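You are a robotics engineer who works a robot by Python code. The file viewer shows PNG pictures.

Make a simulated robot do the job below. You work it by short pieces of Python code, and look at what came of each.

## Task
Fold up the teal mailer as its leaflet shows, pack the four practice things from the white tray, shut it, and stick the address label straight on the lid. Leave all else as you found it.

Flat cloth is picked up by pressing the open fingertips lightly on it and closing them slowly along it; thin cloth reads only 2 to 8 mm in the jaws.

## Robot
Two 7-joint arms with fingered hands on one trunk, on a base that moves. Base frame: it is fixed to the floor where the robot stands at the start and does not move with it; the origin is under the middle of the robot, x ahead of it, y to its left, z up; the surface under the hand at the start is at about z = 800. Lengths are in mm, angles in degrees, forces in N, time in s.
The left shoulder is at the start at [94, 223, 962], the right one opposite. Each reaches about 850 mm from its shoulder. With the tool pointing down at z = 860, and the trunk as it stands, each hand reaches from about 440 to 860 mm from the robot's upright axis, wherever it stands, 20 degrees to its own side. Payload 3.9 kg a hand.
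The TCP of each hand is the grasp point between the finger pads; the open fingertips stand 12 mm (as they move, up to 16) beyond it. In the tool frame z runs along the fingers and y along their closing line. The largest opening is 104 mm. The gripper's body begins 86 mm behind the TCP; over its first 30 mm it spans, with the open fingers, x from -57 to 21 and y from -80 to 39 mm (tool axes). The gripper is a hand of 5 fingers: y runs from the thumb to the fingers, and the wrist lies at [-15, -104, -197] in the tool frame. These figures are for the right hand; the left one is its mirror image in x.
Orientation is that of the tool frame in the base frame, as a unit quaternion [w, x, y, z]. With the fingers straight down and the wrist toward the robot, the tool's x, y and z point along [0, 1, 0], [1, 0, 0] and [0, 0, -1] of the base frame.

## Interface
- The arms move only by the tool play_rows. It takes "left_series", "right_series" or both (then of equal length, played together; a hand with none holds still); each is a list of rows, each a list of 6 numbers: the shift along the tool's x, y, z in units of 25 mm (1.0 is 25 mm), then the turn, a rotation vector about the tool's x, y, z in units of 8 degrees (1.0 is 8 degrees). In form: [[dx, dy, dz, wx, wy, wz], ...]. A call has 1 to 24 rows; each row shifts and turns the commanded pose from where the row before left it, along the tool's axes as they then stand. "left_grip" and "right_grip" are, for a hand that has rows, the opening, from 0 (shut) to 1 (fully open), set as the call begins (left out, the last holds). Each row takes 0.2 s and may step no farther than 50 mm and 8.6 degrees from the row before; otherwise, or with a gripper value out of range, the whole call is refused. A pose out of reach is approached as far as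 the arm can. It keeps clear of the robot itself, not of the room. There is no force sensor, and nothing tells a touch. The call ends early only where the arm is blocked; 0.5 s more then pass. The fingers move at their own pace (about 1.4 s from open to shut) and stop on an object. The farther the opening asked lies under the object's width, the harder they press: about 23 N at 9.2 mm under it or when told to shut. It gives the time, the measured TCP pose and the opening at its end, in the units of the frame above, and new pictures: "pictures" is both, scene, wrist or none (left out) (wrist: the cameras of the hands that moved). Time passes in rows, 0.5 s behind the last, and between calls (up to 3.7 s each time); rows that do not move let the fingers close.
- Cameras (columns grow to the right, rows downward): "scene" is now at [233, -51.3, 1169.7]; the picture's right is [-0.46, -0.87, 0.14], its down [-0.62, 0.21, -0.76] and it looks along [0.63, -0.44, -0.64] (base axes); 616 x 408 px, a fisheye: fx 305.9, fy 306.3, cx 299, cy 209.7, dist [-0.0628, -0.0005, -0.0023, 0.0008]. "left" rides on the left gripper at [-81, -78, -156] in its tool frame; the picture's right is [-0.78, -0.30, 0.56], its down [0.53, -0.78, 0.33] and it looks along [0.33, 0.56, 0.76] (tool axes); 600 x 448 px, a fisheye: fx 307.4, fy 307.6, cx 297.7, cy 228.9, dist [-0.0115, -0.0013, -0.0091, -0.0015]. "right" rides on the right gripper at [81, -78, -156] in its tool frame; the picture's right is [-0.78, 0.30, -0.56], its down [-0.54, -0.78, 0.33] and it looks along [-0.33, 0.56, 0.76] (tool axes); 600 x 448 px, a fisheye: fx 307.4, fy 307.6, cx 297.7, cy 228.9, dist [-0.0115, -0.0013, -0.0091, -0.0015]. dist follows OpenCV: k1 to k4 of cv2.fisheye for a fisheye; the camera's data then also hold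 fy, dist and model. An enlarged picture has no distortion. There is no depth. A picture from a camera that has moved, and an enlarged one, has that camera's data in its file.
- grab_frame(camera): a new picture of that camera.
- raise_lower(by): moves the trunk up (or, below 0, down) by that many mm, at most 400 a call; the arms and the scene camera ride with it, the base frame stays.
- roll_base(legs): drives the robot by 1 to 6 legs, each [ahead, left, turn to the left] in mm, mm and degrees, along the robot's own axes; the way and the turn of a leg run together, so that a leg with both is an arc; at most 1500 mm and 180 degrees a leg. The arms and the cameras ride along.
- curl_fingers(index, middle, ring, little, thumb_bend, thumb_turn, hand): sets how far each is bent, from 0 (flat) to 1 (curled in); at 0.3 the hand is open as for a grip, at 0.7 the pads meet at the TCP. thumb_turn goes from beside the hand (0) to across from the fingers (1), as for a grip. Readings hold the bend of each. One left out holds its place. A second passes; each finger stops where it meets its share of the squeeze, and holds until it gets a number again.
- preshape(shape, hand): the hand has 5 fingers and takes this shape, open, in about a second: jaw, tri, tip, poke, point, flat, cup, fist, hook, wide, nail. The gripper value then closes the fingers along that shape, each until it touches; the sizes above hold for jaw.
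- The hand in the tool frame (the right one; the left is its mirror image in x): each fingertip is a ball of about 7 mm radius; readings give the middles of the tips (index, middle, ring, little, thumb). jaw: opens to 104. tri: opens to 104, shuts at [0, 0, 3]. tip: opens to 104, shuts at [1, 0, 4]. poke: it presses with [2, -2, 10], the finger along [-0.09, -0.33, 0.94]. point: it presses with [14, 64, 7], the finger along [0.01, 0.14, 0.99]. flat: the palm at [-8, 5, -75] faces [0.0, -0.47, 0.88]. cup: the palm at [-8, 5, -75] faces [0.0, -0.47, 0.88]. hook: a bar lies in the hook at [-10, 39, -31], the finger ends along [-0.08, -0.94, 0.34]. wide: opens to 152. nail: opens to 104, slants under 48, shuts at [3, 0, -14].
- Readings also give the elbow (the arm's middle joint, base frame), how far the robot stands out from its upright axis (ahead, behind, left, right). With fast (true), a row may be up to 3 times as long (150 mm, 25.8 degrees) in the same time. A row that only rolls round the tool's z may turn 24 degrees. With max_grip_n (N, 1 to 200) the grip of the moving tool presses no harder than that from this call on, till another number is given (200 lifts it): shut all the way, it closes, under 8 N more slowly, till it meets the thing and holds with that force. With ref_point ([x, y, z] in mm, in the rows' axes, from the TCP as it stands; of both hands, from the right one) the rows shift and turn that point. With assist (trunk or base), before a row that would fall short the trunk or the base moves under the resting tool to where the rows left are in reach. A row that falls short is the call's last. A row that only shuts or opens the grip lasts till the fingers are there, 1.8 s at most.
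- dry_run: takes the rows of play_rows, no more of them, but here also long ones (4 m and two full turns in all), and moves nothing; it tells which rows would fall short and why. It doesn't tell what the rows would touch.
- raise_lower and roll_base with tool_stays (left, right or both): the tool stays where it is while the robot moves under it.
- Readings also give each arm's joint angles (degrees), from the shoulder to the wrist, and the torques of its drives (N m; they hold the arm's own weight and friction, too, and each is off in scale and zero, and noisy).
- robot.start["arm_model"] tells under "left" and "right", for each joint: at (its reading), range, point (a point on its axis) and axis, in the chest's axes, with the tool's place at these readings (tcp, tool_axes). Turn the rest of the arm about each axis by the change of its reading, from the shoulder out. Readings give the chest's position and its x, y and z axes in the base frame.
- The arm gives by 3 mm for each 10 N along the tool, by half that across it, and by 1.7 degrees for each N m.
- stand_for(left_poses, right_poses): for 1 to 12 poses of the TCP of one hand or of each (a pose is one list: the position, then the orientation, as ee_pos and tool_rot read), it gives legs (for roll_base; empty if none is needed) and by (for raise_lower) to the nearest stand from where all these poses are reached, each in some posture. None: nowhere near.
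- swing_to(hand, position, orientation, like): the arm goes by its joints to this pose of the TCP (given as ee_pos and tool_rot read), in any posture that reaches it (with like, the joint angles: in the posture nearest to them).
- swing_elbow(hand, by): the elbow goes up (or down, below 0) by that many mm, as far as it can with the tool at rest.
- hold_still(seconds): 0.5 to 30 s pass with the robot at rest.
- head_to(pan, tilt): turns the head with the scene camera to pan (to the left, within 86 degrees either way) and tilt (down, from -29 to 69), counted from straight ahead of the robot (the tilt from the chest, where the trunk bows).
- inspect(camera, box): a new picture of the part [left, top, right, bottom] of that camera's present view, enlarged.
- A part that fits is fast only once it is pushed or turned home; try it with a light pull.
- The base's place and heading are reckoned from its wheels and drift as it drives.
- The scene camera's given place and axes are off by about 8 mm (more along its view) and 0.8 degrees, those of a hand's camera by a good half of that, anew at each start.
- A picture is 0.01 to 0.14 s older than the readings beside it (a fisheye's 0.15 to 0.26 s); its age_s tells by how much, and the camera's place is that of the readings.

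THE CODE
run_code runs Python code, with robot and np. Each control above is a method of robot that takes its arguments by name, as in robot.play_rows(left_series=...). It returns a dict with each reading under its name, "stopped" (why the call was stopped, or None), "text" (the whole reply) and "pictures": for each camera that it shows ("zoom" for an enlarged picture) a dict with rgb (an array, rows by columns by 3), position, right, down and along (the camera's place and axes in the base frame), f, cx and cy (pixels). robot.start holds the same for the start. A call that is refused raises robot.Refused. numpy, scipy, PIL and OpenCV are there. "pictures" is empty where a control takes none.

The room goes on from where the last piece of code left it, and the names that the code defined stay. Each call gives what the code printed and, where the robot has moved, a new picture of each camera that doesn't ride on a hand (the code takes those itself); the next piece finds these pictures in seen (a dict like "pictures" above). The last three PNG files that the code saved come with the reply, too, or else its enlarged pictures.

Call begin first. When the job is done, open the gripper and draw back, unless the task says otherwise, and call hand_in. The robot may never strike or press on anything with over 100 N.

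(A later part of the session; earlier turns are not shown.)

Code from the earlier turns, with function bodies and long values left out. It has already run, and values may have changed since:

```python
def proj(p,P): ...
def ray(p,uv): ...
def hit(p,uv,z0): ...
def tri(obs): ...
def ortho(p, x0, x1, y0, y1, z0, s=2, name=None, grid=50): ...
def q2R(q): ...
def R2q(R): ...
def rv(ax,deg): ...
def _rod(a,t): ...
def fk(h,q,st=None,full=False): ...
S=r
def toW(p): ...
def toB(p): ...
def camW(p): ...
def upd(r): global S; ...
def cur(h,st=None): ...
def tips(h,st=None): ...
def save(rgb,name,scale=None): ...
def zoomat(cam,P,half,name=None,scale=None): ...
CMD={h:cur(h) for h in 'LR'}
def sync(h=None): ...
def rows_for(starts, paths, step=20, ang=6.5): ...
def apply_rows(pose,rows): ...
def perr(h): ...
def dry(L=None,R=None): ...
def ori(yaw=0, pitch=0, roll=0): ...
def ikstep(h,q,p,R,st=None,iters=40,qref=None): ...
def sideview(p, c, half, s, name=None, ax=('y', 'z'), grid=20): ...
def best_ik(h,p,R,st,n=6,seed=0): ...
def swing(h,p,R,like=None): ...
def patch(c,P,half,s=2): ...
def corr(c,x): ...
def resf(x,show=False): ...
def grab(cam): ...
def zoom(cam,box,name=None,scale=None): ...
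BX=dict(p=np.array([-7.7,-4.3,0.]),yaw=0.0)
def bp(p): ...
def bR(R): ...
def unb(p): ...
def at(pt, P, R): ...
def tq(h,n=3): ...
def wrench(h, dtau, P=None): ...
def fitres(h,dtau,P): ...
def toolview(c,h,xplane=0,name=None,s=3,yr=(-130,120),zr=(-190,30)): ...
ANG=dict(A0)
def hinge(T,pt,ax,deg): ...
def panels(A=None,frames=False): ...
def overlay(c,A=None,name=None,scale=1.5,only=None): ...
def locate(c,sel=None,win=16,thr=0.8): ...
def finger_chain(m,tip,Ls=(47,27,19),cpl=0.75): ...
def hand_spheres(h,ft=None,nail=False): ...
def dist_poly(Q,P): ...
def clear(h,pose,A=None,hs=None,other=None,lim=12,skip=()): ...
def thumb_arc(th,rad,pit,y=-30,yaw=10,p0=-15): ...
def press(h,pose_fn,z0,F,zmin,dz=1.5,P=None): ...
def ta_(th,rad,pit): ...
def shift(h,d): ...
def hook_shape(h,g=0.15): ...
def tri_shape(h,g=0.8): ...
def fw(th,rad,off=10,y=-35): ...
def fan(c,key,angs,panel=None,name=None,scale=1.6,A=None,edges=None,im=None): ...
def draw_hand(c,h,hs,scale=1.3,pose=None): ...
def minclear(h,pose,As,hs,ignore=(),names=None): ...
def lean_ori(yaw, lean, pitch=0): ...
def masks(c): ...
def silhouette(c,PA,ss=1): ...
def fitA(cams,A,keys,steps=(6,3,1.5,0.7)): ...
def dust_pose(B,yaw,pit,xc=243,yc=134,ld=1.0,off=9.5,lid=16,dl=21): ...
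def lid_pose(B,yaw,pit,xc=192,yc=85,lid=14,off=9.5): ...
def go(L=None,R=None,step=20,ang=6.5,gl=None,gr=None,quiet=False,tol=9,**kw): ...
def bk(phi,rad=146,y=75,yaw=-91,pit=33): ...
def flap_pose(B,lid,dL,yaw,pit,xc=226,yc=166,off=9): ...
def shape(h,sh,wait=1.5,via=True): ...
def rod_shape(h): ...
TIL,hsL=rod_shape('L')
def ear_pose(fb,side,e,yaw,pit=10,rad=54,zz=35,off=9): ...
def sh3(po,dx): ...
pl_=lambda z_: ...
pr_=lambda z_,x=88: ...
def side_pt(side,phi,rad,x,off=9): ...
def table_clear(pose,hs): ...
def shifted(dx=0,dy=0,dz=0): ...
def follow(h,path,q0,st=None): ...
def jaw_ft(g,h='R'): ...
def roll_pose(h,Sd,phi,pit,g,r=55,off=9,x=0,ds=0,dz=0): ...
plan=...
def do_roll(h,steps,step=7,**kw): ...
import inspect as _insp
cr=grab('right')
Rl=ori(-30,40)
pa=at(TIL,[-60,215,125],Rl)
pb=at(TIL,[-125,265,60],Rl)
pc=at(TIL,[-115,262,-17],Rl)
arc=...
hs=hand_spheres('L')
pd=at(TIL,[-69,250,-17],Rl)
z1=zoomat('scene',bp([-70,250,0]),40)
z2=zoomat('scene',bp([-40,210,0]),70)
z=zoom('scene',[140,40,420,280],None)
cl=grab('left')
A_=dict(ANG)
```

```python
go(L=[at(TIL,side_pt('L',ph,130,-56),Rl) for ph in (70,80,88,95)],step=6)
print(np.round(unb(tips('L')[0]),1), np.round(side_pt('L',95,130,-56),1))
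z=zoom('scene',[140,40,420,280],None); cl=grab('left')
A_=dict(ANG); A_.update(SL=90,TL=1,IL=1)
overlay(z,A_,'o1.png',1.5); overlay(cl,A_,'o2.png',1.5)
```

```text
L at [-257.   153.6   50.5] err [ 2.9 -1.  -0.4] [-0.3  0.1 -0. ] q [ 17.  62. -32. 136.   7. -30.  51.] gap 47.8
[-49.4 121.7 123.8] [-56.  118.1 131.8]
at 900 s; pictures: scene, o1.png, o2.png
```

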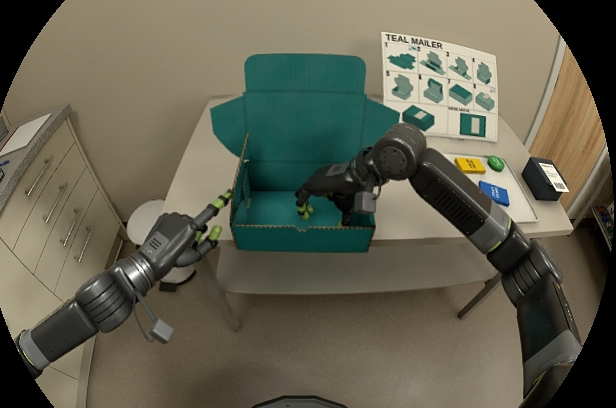

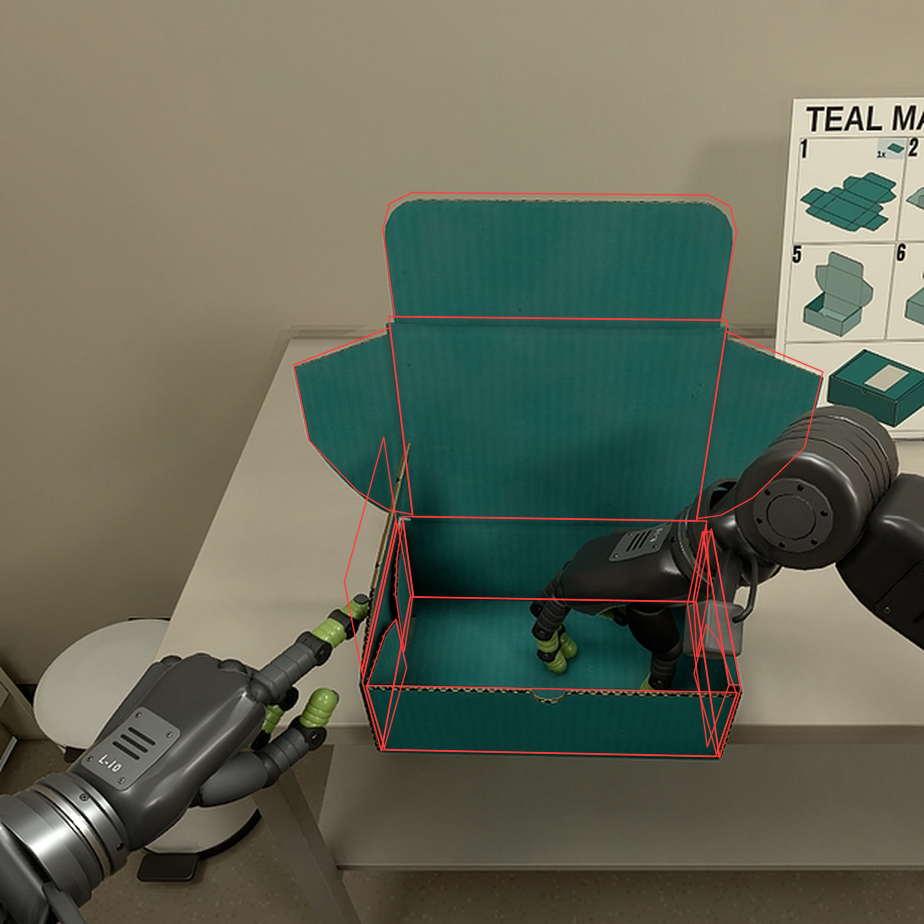

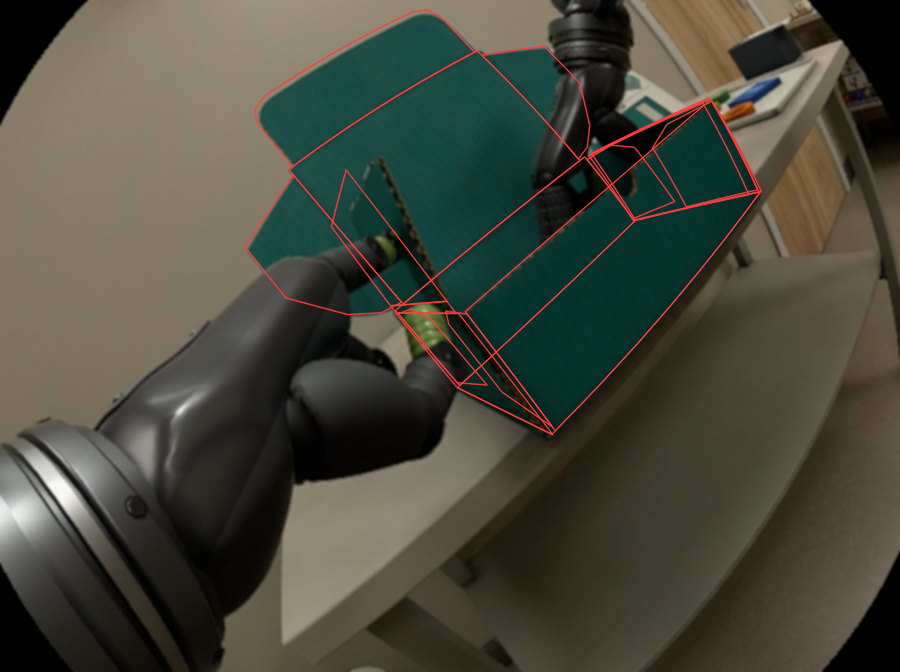

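```python
go(L=[at(TIL,side_pt('L',ph,130,-56),Rl) for ph in (85,70,55,45)],step=10)
go(L=at(TIL,[-130,260,130],Rl),step=20)
shape('L','jaw')
z=zoom('scene',[140,40,420,280],None); cl=grab('left')
A_=dict(ANG); A_.update(SL=58,TL=2,IL=2)
r=fitA([z,cl],A_,['SL','IL'],steps=(4,2,1))
ANG.update(r)
overlay(z,ANG,'o1.png',1.5)
poses=[roll_pose('L',*s) for s in plan]
for s,ps in zip(plan,poses): print(s,np.round(unb(ps[0]),1))
print(S['left_joint angles'],S['right_joint angles'])
```

```text
L at [-255.6  255.7    6.6] err [1.9 0.4 0.5] [-0.3  0.1 -0. ] q [-10.  71.  -8. 124.   2.  -4.  58.] gap 50.8
L at [-329.7  298.8   48.8] err [ 0.9  0.7 -0.3] [-0.2  0.1  0.1] q [-65.  67.  46. 134.   3.   5.  61.] gap 50.8
jaw [[-6.5, 57.4, 3.0], [10.3, 58.9, 3.9], [26.3, 58.0, 0.7], [42.9, 56.8, -19.3], [0.6, -59.2, 2.1]]
{'SL': 54, 'IL': 6} [-163.5   -4.5] -1.3 cost 6475
Traceback (most recent call last):
  File "code125", line 10, in <module>
    for s,ps in zip(plan,poses): print(s,np.round(unb(ps[0]),1))
                                                  ~~~^^^^^^^
  File "code18", line 5, in unb
    def unb(p): return (np.asarray(p,float)-BX['p'])@rv([0,0,1],BX['yaw'])
                        ~~~~~~~~~~^^^^^^^^^
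ValueError: setting an array element with a sequence. The requested array has an inhomogeneous shape after 2 dimensions. The detected shape was (2, 3) + inhomogeneous part.
at 909 s; pictures: scene, o1.png
```

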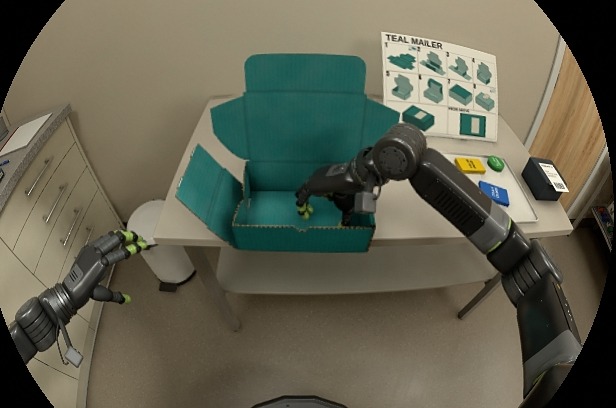

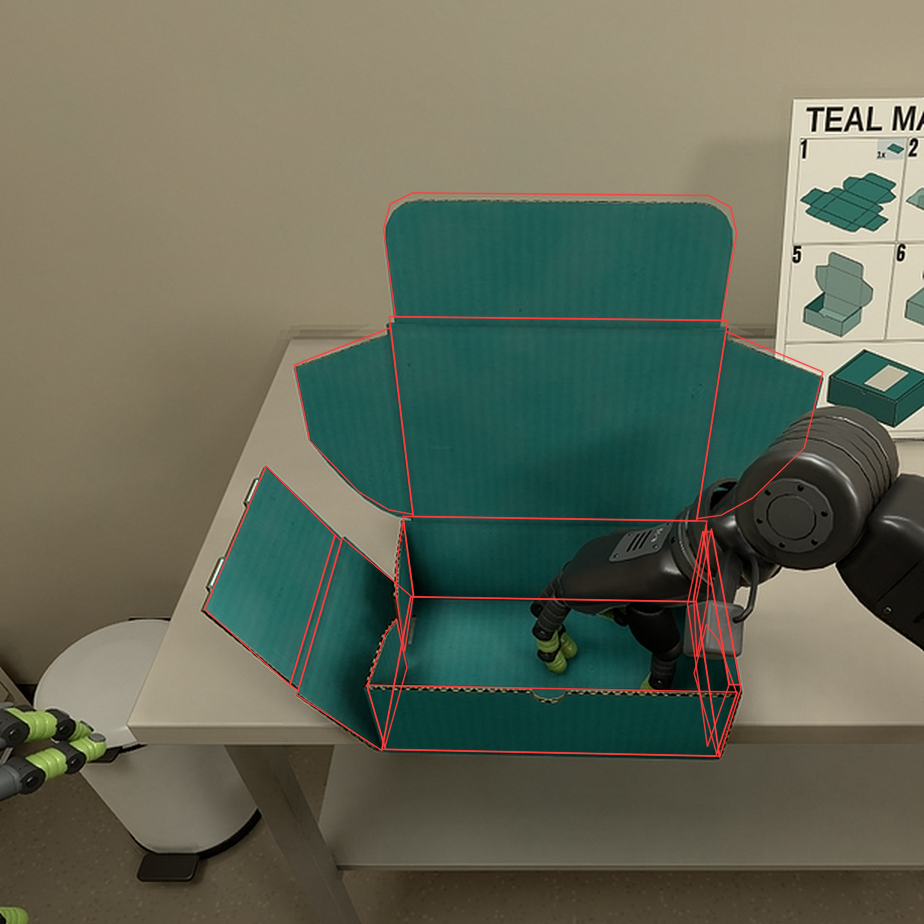

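```python
print(roll_pose('L',*plan[0]))
import dis
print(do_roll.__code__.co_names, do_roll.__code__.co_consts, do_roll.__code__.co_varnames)
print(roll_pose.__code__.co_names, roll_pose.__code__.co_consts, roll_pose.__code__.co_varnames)
for s in plan:
    o=roll_pose('L',*s)
    print(s,np.round(unb(o[0][0]),1),[np.round(x,1) for x in o[1:]])
print(S['left_joint angles'],S['right_joint angles'])
```

```text
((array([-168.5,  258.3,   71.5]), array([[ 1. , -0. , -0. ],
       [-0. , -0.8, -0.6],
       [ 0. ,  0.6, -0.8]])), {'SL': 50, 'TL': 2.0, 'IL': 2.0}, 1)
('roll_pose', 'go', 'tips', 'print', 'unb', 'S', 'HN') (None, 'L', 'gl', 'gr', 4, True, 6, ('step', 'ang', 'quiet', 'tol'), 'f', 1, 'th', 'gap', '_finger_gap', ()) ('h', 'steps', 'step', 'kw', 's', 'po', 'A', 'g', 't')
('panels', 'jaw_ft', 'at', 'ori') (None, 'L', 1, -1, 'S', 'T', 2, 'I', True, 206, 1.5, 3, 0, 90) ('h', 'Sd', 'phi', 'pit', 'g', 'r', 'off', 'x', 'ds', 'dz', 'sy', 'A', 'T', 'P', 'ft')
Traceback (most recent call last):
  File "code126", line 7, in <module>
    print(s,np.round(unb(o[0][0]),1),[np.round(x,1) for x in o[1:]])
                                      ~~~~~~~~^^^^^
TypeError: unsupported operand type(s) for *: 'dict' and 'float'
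at 909 s; pictures: none, as the robot has not moved
```

```python
poses=[roll_pose('L',*s) for s in plan]
pre=roll_pose('L',50,4,40,1,off=35)[0]
pre0=(pre[0]+np.array([-130,10,30.]),pre[1])
print(np.round(pre[0],1), S['left_joint angles'])
print(dry(L=[pre0,pre]+[p[0] for p in poses]))
for s,(po,A,g) in zip(plan,poses):
    A_=dict(ANG);A_.update(A)
    hs_=hand_spheres('L',ft=jaw_ft(g,'L'))
    print(s,np.round(unb(po[0]),0),clear('L',po,A_,hs_,lim=6)[:5])
hs_=hand_spheres('L',ft=jaw_ft(1,'L'))
print(clear('L',pre,ANG,hs_),clear('L',pre0,ANG,hs_))
```

```text
[-168.1  279.4   56.2] [-65.3, 67.3, 45.9, 133.8, 3.0, 5.3, 60.8]
every row is in reach
left fingertips at the last pose, as now bent (base frame): [[627.0, 157.0, 818.0], [643.0, 149.0, 816.0], [657.0, 143.0, 819.0], [671.0, 135.0, 839.0], [677.0, 260.0, 839.0]]
(50, 4, 40, 1) [-11. 263.  71.] [(-3, 'middle2', 'IL'), (-3, 'middle3', 'IL'), (-3, 'ring2', 'IL'), (-3, 'ring3', 'IL'), (0, 'index3', 'IL')]
(62, 6, 42, 1) [-11. 236.  88.] [(0, 'index3', 'IL'), (0, 'middle3', 'IL'), (1, 'ring3', 'IL'), (2, 'middle2', 'IL'), (3, 'ring2', 'IL')]
(76, 12, 44, 1) [-11. 197. 101.] [(0, 'index3', 'IL'), (0, 'middle3', 'IL'), (3, 'ring3', 'IL')]
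(90, 20, 44, 1) [-11. 154. 104.] [(0, 'index3', 'IL'), (0, 'middle3', 'IL'), (4, 'ring3', 'IL')]
(90, 40, 40, 1) [-11. 137. 100.] [(0, 'index3', 'IL'), (0, 'middle3', 'IL'), (4, 'ring3', 'IL')]
(90, 60, 33, 0.9) [-11. 121.  95.] [(0, 'index3', 'IL'), (0, 'middle3', 'IL'), (4, 'ring3', 'IL')]
(90, 75, 28, 0.78) [-11. 109.  90.] [(0, 'index3', 'IL'), (0, 'middle3', 'IL'), (4, 'ring3', 'IL')]
(90, 90, 22, 0.62) [-11.  98.  83.] [(0, 'index3', 'IL'), (0, 'middle3', 'IL'), (4, 'ring3', 'IL'), (5, 'thumb3', 'SL')]
(90, 105, 13, 0.56) [-11.  96.  74.] [(0, 'index3', 'IL'), (0, 'middle3', 'IL'), (1, 'thumb3', 'SL'), (4, 'ring3', 'IL')]
(90, 120, 5, 0.51) [-11.  96.  65.] [(0, 'index3', 'IL'), (0, 'middle3', 'IL'), (0, 'thumb3', 'SL'), (4, 'ring3', 'IL')]
(90, 132, -1, 0.46) [-11.  98.  57.] [(0, 'index3', 'IL'), (0, 'middle3', 'IL'), (0, 'thumb3', 'SL'), (4, 'ring3', 'IL')]
(90, 144, -6, 0.39) [-11. 101.  50.] [(-1, 'thumb3', 'SL'), (0, 'index3', 'IL'), (0, 'middle3', 'IL'), (3, 'ring3', 'IL')]
(90, 156, -9, 0.31) [-11. 105.  42.] [(-1, 'thumb3', 'SL'), (0, 'index3', 'IL'), (0, 'middle3', 'IL'), (3, 'ring3', 'IL')]
(90, 168, -10, 0.21) [-11. 110.  36.] [(-1, 'thumb3', 'SL'), (0, 'index3', 'IL'), (0, 'middle3', 'IL'), (2, 'ring3', 'IL')]
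(90, 180, -10, 0.11) [-11. 116.  31.] [(-1, 'index3', 'eFL'), (0, 'index3', 'IL'), (0, 'middle3', 'IL'), (0, 'thumb3', 'SL'), (1, 'middle3', 'eFL')]
[(8, 'thumb3', 'table')] []
at 909 s; pictures: scene
```

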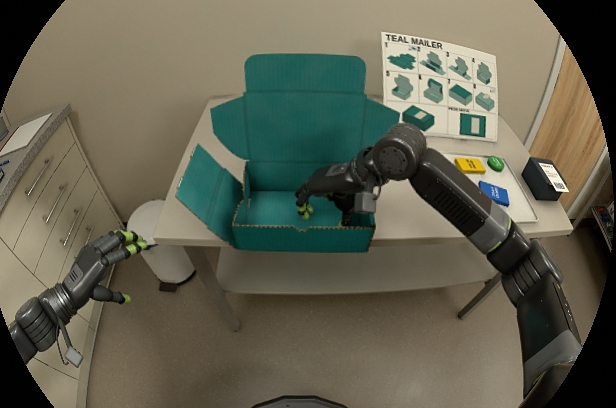

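```python
c=grab('scene')
for px in [(68,104),(35,148),(2,185)]:
    print(px,[np.round(hit(c,px,zz),0) for zz in (50,100,150)])
for px in [(122,235),(90,340)]:
    print('floor',np.round(hit(c,px,-720),0))
print('elbow',np.round(toW(S['left_elbow']),0),np.round(toW(S['right_elbow']),0))
```

```text
(68, 104) [array([ 466., 1076.,   50.]), array([345., 948., 100.]), array([224., 821., 150.])]
(35, 148) [array([ 133., 1028.,   50.]), array([ 52., 906., 100.]), array([-29., 784., 150.])]
(2, 185) [array([ -62., 1114.,   50.]), array([-120.,  982.,  100.]), array([-178.,  850.,  150.])]
floor [ 304.  989. -720.]
floor [-331.  996. -720.]
elbow [-761.  529.  223.] [-395. -371.  136.]
at 909 s; pictures: none, as the robot has not moved
```

```python
go(L=pre0,step=25,gl=1)
go(L=pre,step=15)
do_roll('L',plan[:5])
z=zoom('scene',[140,40,420,280],None); cr=grab('right'); cl=grab('left')
A_=dict(ANG); A_.update(poses[4][1])
overlay(z,A_,'o1.png',1.5); overlay(cr,A_,'o2.png',1.5)
```

```text
L at [-294.4  288.1   86.4] err [ 3.6 -1.2  0.2] [-0.1  0.1 -0. ] q [-53. 111.  32.  89.   5.  75.  62.] gap 104.0
TROUBLE  ['left hand out of reach, approached as far as the arm can: row 9 (row 9: joint 1, 2 at its end (1 is at the shoulder); short by 12.0 mm and 0.0 degrees)'] [('L', (array([-8.6, -0.8,  2. ]), array([-0.3,  0.2, -0.1])))]
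Traceback (most recent call last):
  File "code129", line 2, in <module>
    go(L=pre,step=15)
    ~~^^^^^^^^^^^^^^^
  File "code66", line 20, in go
    print('TROUBLE',head,tail,[(h,perr(h)) for h in rows]); sync(list(rows)); raise RuntimeError('move ended early')
                                                                              ^^^^^^^^^^^^^^^^^^^^^^^^^^^^^^^^^^^^^^
RuntimeError: move ended early
at 915 s; pictures: scene
```

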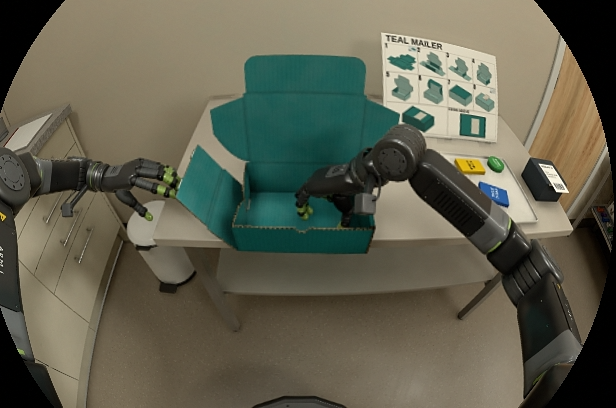

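```python
print(S['left_joint angles'],np.round(toW(S['left_elbow']),0),cur('L')[0])
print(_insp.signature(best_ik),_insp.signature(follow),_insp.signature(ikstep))
for j in robot.start['arm_model']['left']['joints'] if 'joints' in robot.start['arm_model']['left'] else robot.start['arm_model']['left']:
    print(j)
```

```text
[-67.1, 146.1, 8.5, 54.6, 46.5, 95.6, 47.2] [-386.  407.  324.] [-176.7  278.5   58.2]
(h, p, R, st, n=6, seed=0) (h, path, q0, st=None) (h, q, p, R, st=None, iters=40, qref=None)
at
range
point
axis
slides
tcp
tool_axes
at 915 s; pictures: none, as the robot has not moved
```

```python
print(robot.start['arm_model']['left']['range'])
path=[pre]+[p[0] for p in poses]
for q0 in ([75,32,-56,85,86,-88,-42],[60,60,-70,80,60,-60,-30],[60,70,-90,70,70,-50,-30],[20,80,-60,70,30,0,0],[0,90,-40,70,10,50,40]):
    try:
        o=ikstep('L',np.array(q0,float),pre[0],pre[1],iters=200)
        print('ik',o)
    except Exception as e: print('err',e)
print(best_ik('L',pre[0],pre[1],S))
```

```text
[[-66.0, 170.0], [-23.0, 147.0], [-147.0, 147.0], [2.0, 144.0], [-164.0, 164.0], [-115.0, 115.0], [-172.0, 172.0]]
ik (array([  59.1,   39. ,  -25.2,   50.7,  121.6, -101. ,  -86.3]), np.float64(1.2710574864626038e-13), np.float64(1.9903506677042395e-14), array([-445.1,  426.9,  122.6]))
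ik (array([  59.1,   39. ,  -25.2,   50.7,  121.6, -101. ,  -86.3]), np.float64(5.209785393794664e-13), np.float64(3.8593031982937085e-15), array([-445.1,  426.9,  122.6]))
ik (array([  59.1,   39. ,  -25.2,   50.7,  121.6, -101. ,  -86.3]), np.float64(4.98798976161204e-13), np.float64(5.03227423098064e-15), array([-445.1,  426.9,  122.6]))
ik (array([ 77.9,  49.9, -77.5,  50.8, -21.3,  89. ,  79.5]), np.float64(2.5421149729252077e-13), np.float64(2.5449400344349216e-14), array([-445.2,  465.3,  197.8]))
ik (array([ 77. ,  49.8, -75.4,  50.7, -22.6,  89.3,  80.1]), np.float64(1.6077746776921858e-13), np.float64(4.4017701820441016e-14), array([-445.7,  464.9,  194.9]))
(np.False_, np.float64(-14.610317195909417), array([  59.5,   39.6,  -26.9,   50.7,  122.9, -100.4,  -86.6]), np.float64(2.3437142008433856e-13), np.float64(1.783770488991591e-14), array([-445.6,  429.1,  124.8]))
at 915 s; pictures: none, as the robot has not moved
```

```python
for q0 in ([59.1,39.,-25.2,50.7,121.6,-101.,-86.3],[77.,49.8,-75.4,50.7,-22.6,89.3,80.1]):
    q=np.array(q0,float)
    print('---')
    for ps in path:
        q,e1,e2,el=ikstep('L',q,ps[0],ps[1],iters=60)
        print(np.round(q,0),round(float(e1),1),np.round(el,0))
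```

```text
---
[  59.   39.  -25.   51.  122. -101.  -86.] 0.0 [-445.  427.  123.]
[ 58.  39. -24.  57. 121. -98. -82.] 0.0 [-447.  425.  118.]
[ 56.  37. -21.  62. 121. -96. -77.] 0.0 [-446.  417.  109.]
[ 55.  33. -19.  67. 119. -92. -73.] 0.0 [-444.  401.   95.]
[ 54.  30. -19.  72. 116. -88. -69.] 0.0 [-440.  384.   84.]
[ 55.  30. -23.  75. 114. -85. -67.] 0.0 [-436.  384.   89.]
[ 58.  31. -30.  77. 111. -83. -63.] 0.0 [-428.  389.  103.]
[ 61.  32. -35.  79. 109. -80. -61.] 0.0 [-421.  390.  115.]
[ 65.  32. -42.  80. 106. -79. -57.] 0.0 [-411.  391.  131.]
[ 72.  33. -51.  81. 103. -78. -53.] 0.0 [-399.  393.  157.]
[ 77.  33. -60.  82. 101. -77. -50.] 0.0 [-389.  391.  181.]
[ 81.  32. -66.  81. 100. -77. -47.] 0.0 [-381.  387.  198.]
[ 84.  31. -71.  81.  98. -78. -45.] 0.0 [-376.  382.  210.]
[ 86.  31. -74.  81.  97. -78. -45.] 0.0 [-373.  380.  215.]
[ 86.  31. -75.  81.  97. -78. -45.] 0.0 [-374.  382.  215.]
[ 85.  32. -75.  81.  97. -78. -46.] 0.0 [-377.  385.  212.]
---
[ 77.  50. -76.  51. -22.  89.  80.] 0.0 [-445.  465.  196.]
[ 78.  51. -76.  57. -22.  85.  83.] 0.0 [-448.  469.  201.]
[ 78.  51. -75.  62. -21.  81.  85.] 0.0 [-449.  470.  201.]
[ 78.  50. -74.  67. -20.  75.  88.] 0.0 [-446.  466.  198.]
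[ 77.  48. -73.  72. -22.  69.  90.] 0.0 [-438.  458.  194.]
[ 79.  47. -75.  75. -26.  66.  93.] 0.0 [-432.  454.  200.]
[ 83.  46. -78.  77. -33.  62. 100.] 0.0 [-423.  448.  213.]
[ 86.  44. -80.  79. -38.  60. 104.] 0.0 [-415.  442.  222.]
[ 89.  42. -83.  80. -43.  59. 110.] 0.0 [-405.  433.  233.]
[ 93.  40. -87.  81. -51.  60. 118.] 0.0 [-394.  421.  250.]
[ 96.  37. -90.  82. -58.  62. 124.] 0.0 [-385.  409.  261.]
[ 97.  35. -92.  81. -63.  64. 128.] 0.0 [-378.  399.  268.]
[ 98.  33. -93.  81. -67.  66. 131.] 0.0 [-373.  390.  271.]
[ 98.  32. -93.  81. -69.  67. 132.] 0.0 [-371.  386.  270.]
[ 97.  32. -93.  81. -71.  67. 133.] 0.0 [-371.  387.  266.]
[ 96.  33. -92.  81. -71.  68. 132.] 0.0 [-373.  390.  262.]
at 915 s; pictures: none, as the robot has not moved
```

```python
go(L=pre0,step=25)
far=(np.array([-380.,380.,170.]),bR(ori(-60,40)))
print(dry(L=far))
q,e1,e2,el=ikstep('L',np.array([59.1,39.,-25.2,50.7,121.6,-101.,-86.3]),far[0],far[1],iters=100)
print(np.round(q),e1,np.round(el))
far2=(np.array([-340.,380.,200.]),bR(ori(-75,30)))
q2,e1,e2,el=ikstep('L',np.array([59.1,39.,-25.2,50.7,121.6,-101.,-86.3]),far2[0],far2[1],iters=100)
print(np.round(q2),e1,np.round(el))
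```

```text
L at [-299.5  289.    87.8] err [-1.5 -0.3  1.6] [0.3 0.1 0.1] q [-40. 128.   2.  90.  27.  80.  44.] gap 104.0
every row is in reach
left fingertips at the last pose, as now bent (base frame): [[556.0, 486.0, 1006.0], [573.0, 487.0, 1006.0], [588.0, 491.0, 1009.0], [602.0, 507.0, 1022.0], [550.0, 576.0, 932.0]]
[ -5.  50.  52. 111. 128. -89. -49.] 2.5421149729252077e-13 [-694.  487.   72.]
[ 17.  68.  24.  97. 133. -95. -55.] 2.2737367544323206e-13 [-624.  533.  157.]
at 916 s; pictures: scene
```

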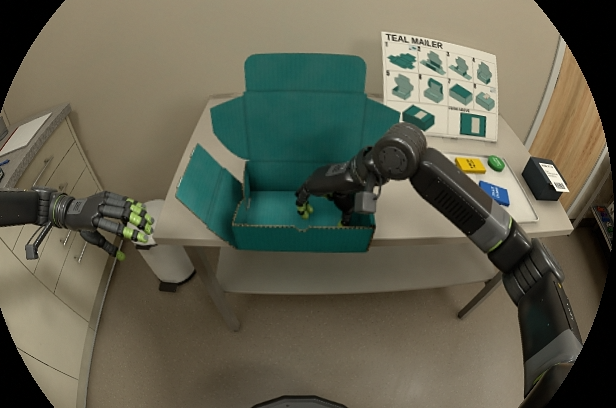

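```python
print(dry(L=far2))
go(L=far2,step=25)
try:
    swing('L',far2[0],far2[1],like=[float(x) for x in q2])
except Exception as e:
    print('ERR',e)
print(S['left_joint angles'],np.round(toW(S['left_elbow'])),cur('L')[0])
```

```text
every row is in reach
left fingertips at the last pose, as now bent (base frame): [[580.0, 467.0, 1027.0], [597.0, 464.0, 1027.0], [613.0, 464.0, 1030.0], [630.0, 473.0, 1046.0], [600.0, 568.0, 970.0]]
L at [-342.1  379.2  200.7] err [-2.1 -0.8  0.7] [ 0.2 -0.2  0.2] q [  2. 132. -31.  97.  25.  80.  57.] gap 104.0
L [-339.   379.7  199.6] [  5.  75.  27.  97. 140. -89. -62.]
[5.1, 75.1, 27.3, 96.7, 140.3, -88.9, -62.0] [-645.  541.  197.] [-339.   379.7  199.6]
at 923 s; pictures: scene
```

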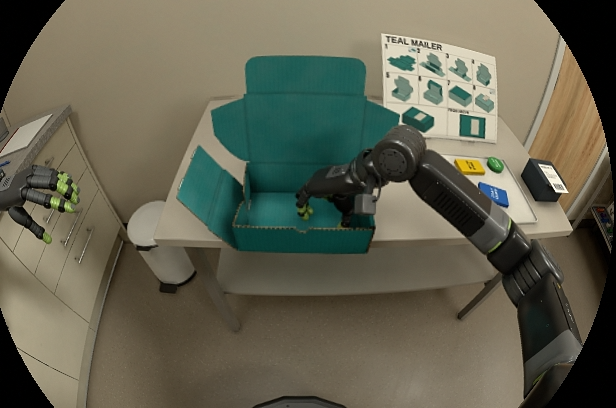

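```python
print(S['chest position'])
print(dry(L=[pre0,pre]+[p[0] for p in poses]))
go(L=pre0,step=25,gl=1)
go(L=pre,step=15)
print(perr('R'),[np.round(unb(t),1) for t in tips('R')])
z=zoom('scene',[140,40,420,280],None)
overlay(z,ANG,'o1.png',1.5)
```

```text
[124.8, 296.3, 1078.2]
every row is in reach
left fingertips at the last pose, as now bent (base frame): [[625.0, 158.0, 819.0], [640.0, 151.0, 818.0], [655.0, 144.0, 822.0], [669.0, 137.0, 841.0], [675.0, 262.0, 840.0]]
L at [-297.8  290.2   85.6] err [ 0.2  0.9 -0.6] [-0.3 -0.1  0.4] q [ 29.  58.  -9.  90. 136. -90. -76.] gap 104.0
L at [-168.1  278.6   57.9] err [-0.1 -0.8  1.7] [-0.4  0.1  0.2] q [  59.   39.  -24.   52.  122. -101.  -86.] gap 104.0
(array([2. , 2.2, 9.4]), array([ 0.2, -0.2, -0.1])) [array([ 0.3, -3.3, 11.1]), array([ 15.1, -11.9,  11.9]), array([ 11.4, -56.8,  70.5]), array([ 21.9, -62.1,  77.2]), array([-24.1, -72.6,  11.4])]
at 928 s; pictures: scene, o1.png
```

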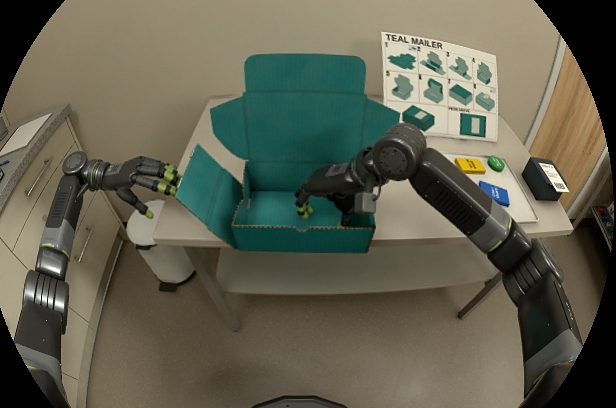

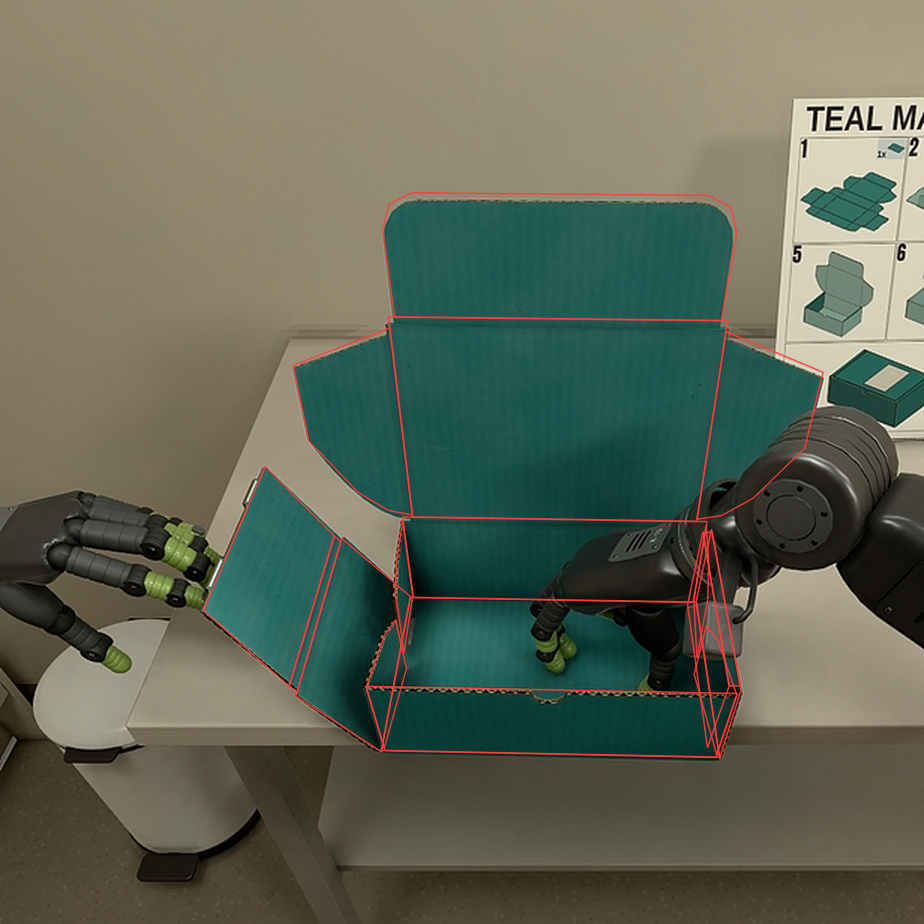

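```python
do_roll('L',plan[:8])
z=zoom('scene',[140,40,420,280],None); cr=grab('right'); cl=grab('left')
A_=dict(ANG); A_.update(poses[7][1])
overlay(z,A_,'o1.png',1.5); overlay(cl,A_,'o2.png',1.5); overlay(cr,A_,'o3.png',1.5)
```

```text
(50, 4, 40, 1) f [214.6 105.8] th [305.8  30.8] gap 104.0
(62, 6, 42, 1) f [189.3 125.8] th [278.   47.8] gap 104.0
(76, 12, 44, 1) f [151.6 139.1] th [237.8  58.5] gap 103.5
(90, 20, 44, 1) f [110.4 142.2] th [196.4  61.3] gap 103.1
(90, 40, 40, 1) f [ 91.8 137.7] th [182.1  61. ] gap 102.2
(90, 60, 33, 0.9) f [ 72.9 122.9] th [162.7  65.1] gap 93.9
(90, 75, 28, 0.78) f [ 64.7 110. ] th [150.   65.9] gap 85.2
(90, 90, 22, 0.62) f [71.6 93.5] th [126.3  72.7] gap 50.9
at 938 s; pictures: scene, o1.png, o2.png, o3.png
```

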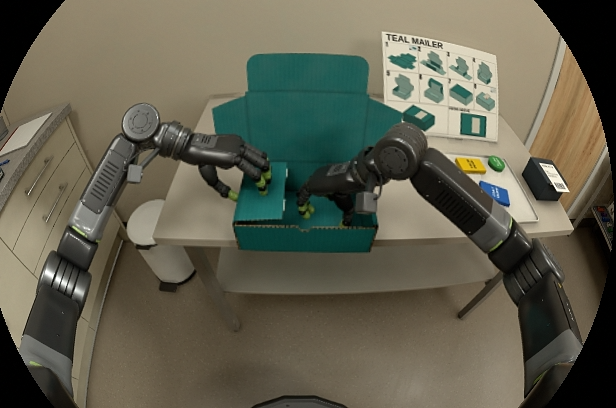

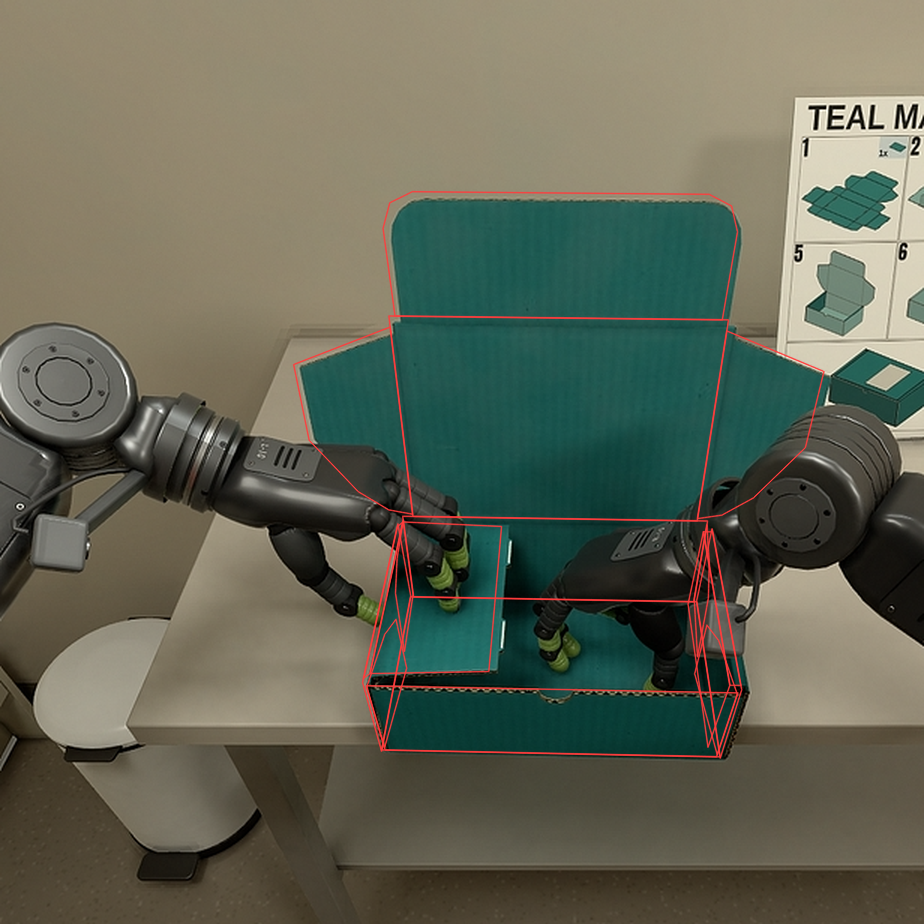

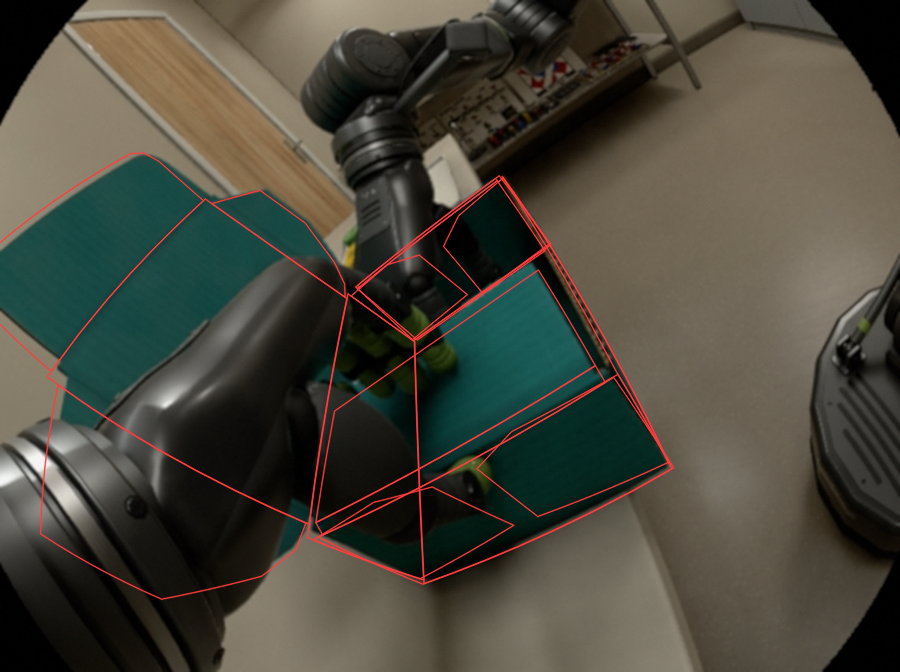

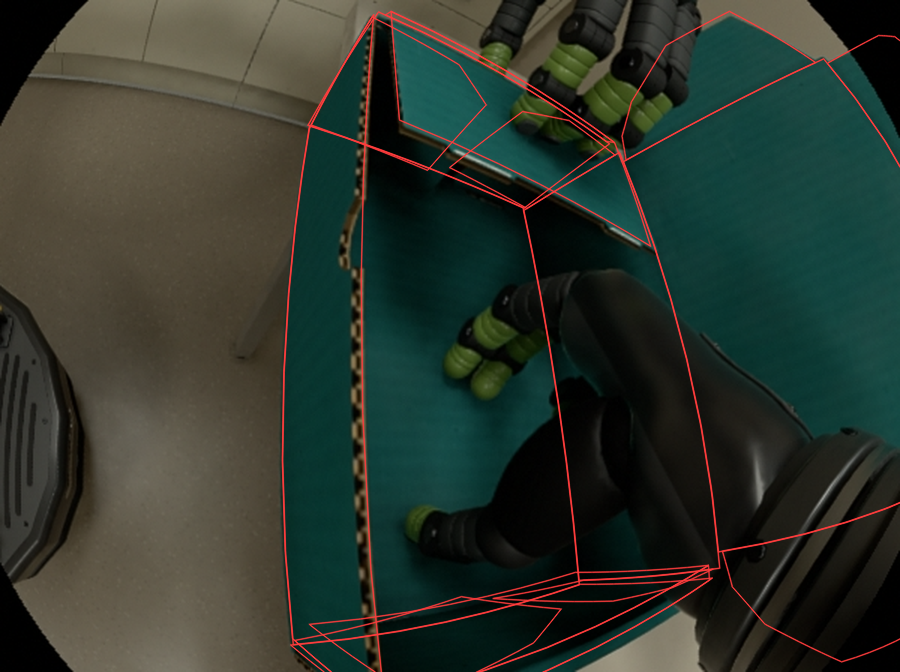

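```python
BX['p']=np.array([-163.5,-8.8,0.])
do_roll('L',plan[8:12])
z=zoom('scene',[140,40,420,280],None); cr=grab('right'); cl=grab('left')
A_=dict(ANG); A_.update(poses[11][1])
overlay(z,A_,'o1.png',1.5); overlay(cr,A_,'o3.png',1.5)
print(perr('L'))
```

```text
(90, 105, 13, 0.56) f [59.3 79.1] th [130.1  63.6] gap 60.0
(90, 120, 5, 0.51) f [68.5 67.5] th [129.  64.] gap 46.7
(90, 132, -1, 0.46) f [65.5 55.6] th [130.5  57. ] gap 48.4
(90, 144, -6, 0.39) f [75.6 46.6] th [131.5  52.9] gap 39.9
(array([-0.1,  1.1,  2.7]), array([-0.3,  0.3,  0.1]))
at 943 s; pictures: scene, o1.png, o3.png
```

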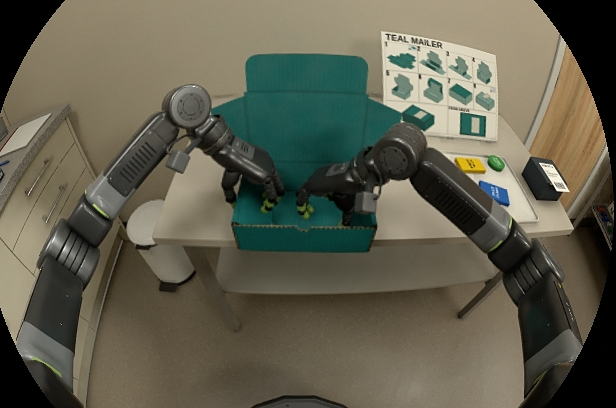

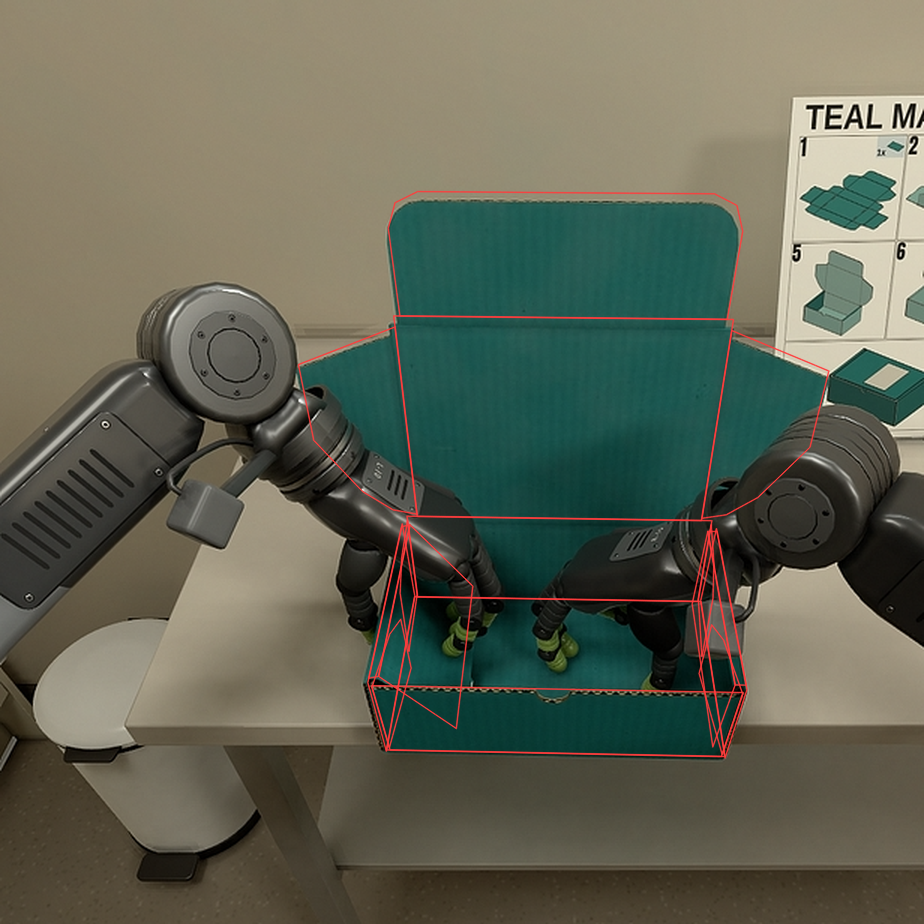

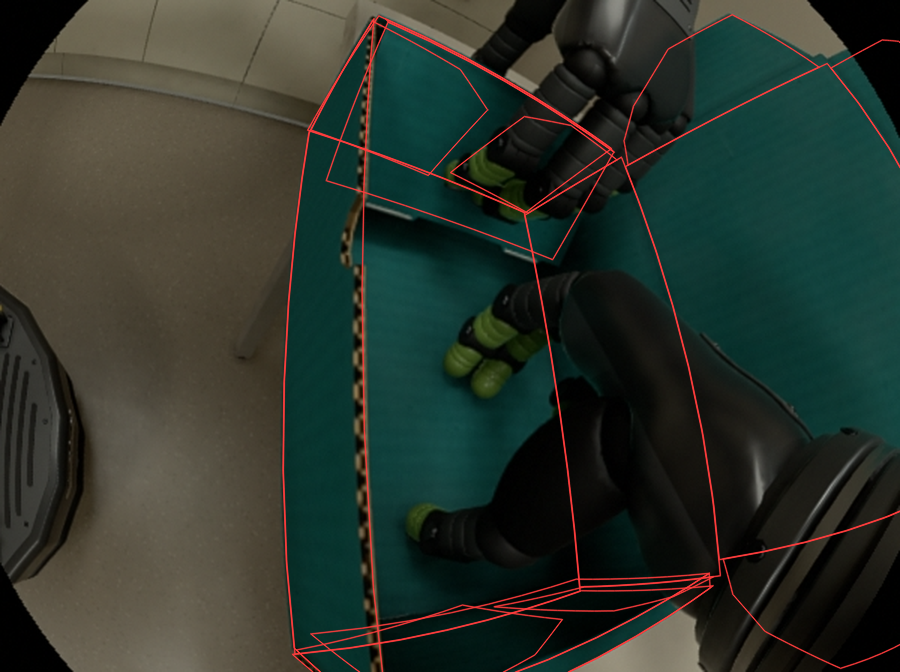

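```python
BX['p']=np.array([-163.5,-7.0,0.])
do_roll('L',plan[12:13])
Rr=bR(ori(-90,-10))
go(L=(bp([-11,111,43]),Rr),gl=0.17,step=3)
upd(robot.hold_still(seconds=0.6)); print(S['left_finger_gap'],perr('L'))
go(L=(bp([-11,115,45]),Rr),gl=0.0,step=2)
upd(robot.hold_still(seconds=1.0)); print(S['left_finger_gap'],perr('L'))
print([np.round(unb(t),1) for t in tips('L')])
zz=zoomat('right',bp([0,110,8]),75)
save(np.clip(zz['rgb']*2.0,0,255).astype(np.uint8),'z1.png')
```

```text
(90, 156, -9, 0.31) f [85.7 38.4] th [127.4  46.5] gap 30.9
L at [-173.5  104.9   44.4] err [-1.6  0.7  1.4] [-0.2  0.3  0.3] q [ 76.  27. -55.  82.  85. -90. -44.] gap 21.5
20.7 (array([-1.5,  0.2,  1.6]), array([-0.2,  0.3,  0.3]))
L at [-173.5  109.3   43.7] err [-1.6  1.1 -1.3] [-0.4  0.4  0.3] q [ 75.  28. -55.  82.  85. -91. -44.] gap 16.1
9.3 (array([-0. ,  0.4,  0.5]), array([-0.1,  0.4,  0.4]))
[array([-18.3, 108.7,  41. ]), array([  0.1, 107.6,  41.9]), array([ 15.7, 105.3,  44.1]), array([ 30.3, 105.4,  55.6]), array([-10.9, 126.8,  45.8])]
at 948 s; pictures: scene, z1.png
```

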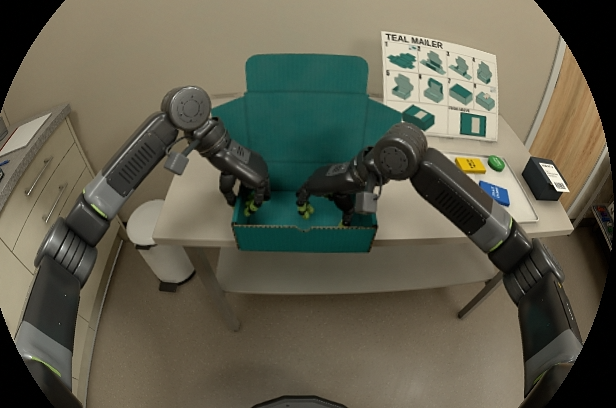

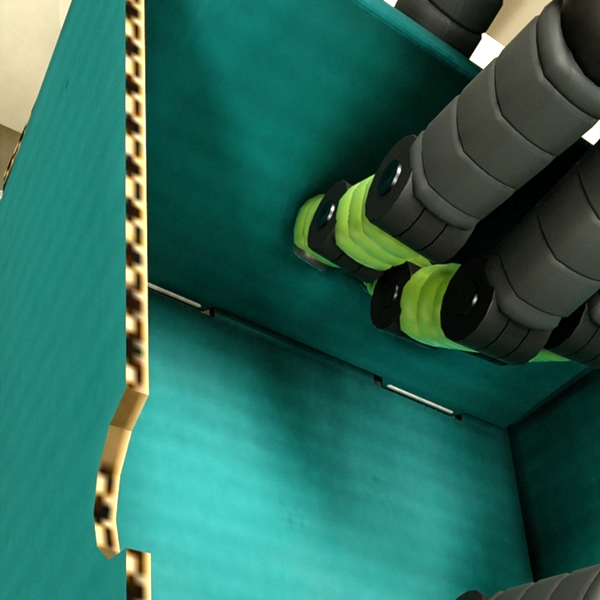

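```python
go(L=(bp([-11,115,38]),Rr),step=2)
print(S['left_finger_gap'],perr('L'))
go(L=(bp([-11,115,42]),Rr),step=2)
go(L=CMD['L'],gl=0.3); upd(robot.hold_still(seconds=0.8))
go(L=CMD['L'],gl=0.5); upd(robot.hold_still(seconds=0.6))
go(L=(bp([-11,115,120]),Rr),step=12)
zz=zoomat('right',bp([0,110,8]),75)
cl=grab('left')
save(np.clip(zz['rgb']*2.0,0,255).astype(np.uint8),'z1.png'); save(cl['rgb'],'l.png')
ANG.update(SL=90,TL=90,IL=89)
```

```text
L at [-172.6  108.    43.2] err [-0.7 -0.3  5.2] [-0.3  0.2  0.3] q [ 75.  28. -55.  82.  85. -90. -44.] gap 9.2
9.2 (array([-0.7, -0.3,  5.2]), array([-0.3,  0.2,  0.3]))
L at [-172.6  107.9   43.6] err [-0.7 -0.3  1.6] [-0.2  0.3  0.4] q [ 75.  28. -55.  82.  85. -91. -44.] gap 9.0
L at [-173.8  108.    42.6] err [-1.9 -0.2  0.6] [-0.1  0.3  0.3] q [ 75.  27. -55.  82.  85. -90. -44.] gap 31.8
L at [-173.8  108.1   42.5] err [-1.9 -0.1  0.5] [-0.1  0.3  0.3] q [ 75.  27. -55.  82.  85. -90. -44.] gap 51.3
L at [-171.8  107.8  120. ] err [ 0.1 -0.5 -0. ] [-0.1  0.4  0.3] q [ 83.  26. -53.  80.  90. -97. -40.] gap 51.4
at 955 s; pictures: scene, z1.png, l.png
```

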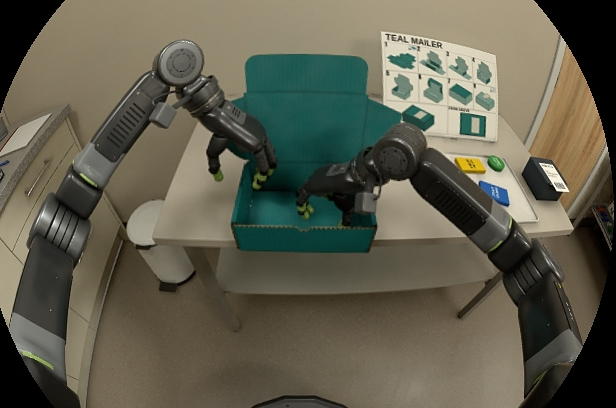

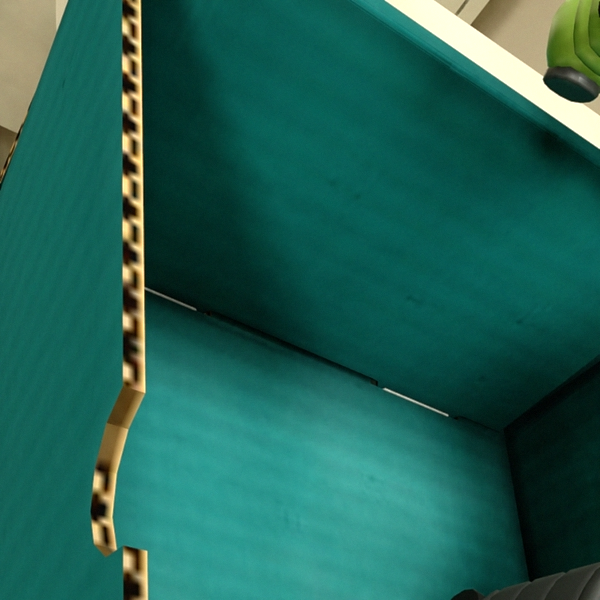

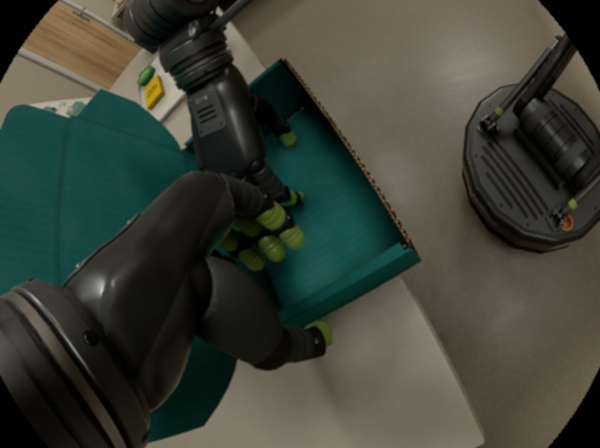

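```python
go(R=(bp([-8,-42,25]),bR(ori(65))),step=6)
go(R=(bp([-15,-42,135]),bR(ori(65))),step=20)
go(R=(np.array([-240.,-200,170]),ori(50)),step=25)
z=zoom('scene',[140,40,420,280],None); cl=grab('left'); cr=grab('right')
r=fitA([z,cl,cr],ANG,['x','y','yaw'],steps=(2,1,0.5))
r=fitA([z,cl,cr],ANG,['B','lid','tuck','dL','dR','F'],steps=(2,1,0.5))
overlay(z,r,'o1.png',1.5); overlay(cl,r,'o2.png',1.5); overlay(cr,r,'o3.png',1.5)
```

```text
R at [-172.6  -49.6   24.6] err [-0.2 -0.8 -0.4] [ 0.1 -0.   0.2] q [ 70.  31. -58.  95.  73. -71. -10.] gap 55.8
R at [-178.6  -47.7  133.9] err [ 0.8  1.  -1.1] [ 0.1 -0.   0.2] q [ 80.  30. -53.  97.  79. -82.  -4.] gap 55.8
R at [-240.2 -200.9  167.2] err [-0.2 -0.9 -2.8] [ 0.3 -0.1  0.1] q [ 76.  56. -42. 115.  88. -84.   3.] gap 55.8
{} [-164.5   -7. ] -1.3 cost 10448
{'B': 83.0, 'lid': -0.3, 'tuck': 14.7, 'dL': 1.0, 'dR': 5.5, 'F': 93.5} [-164.5   -7. ] -1.3 cost 8701
at 960 s; pictures: scene, o1.png, o2.png, o3.png
```

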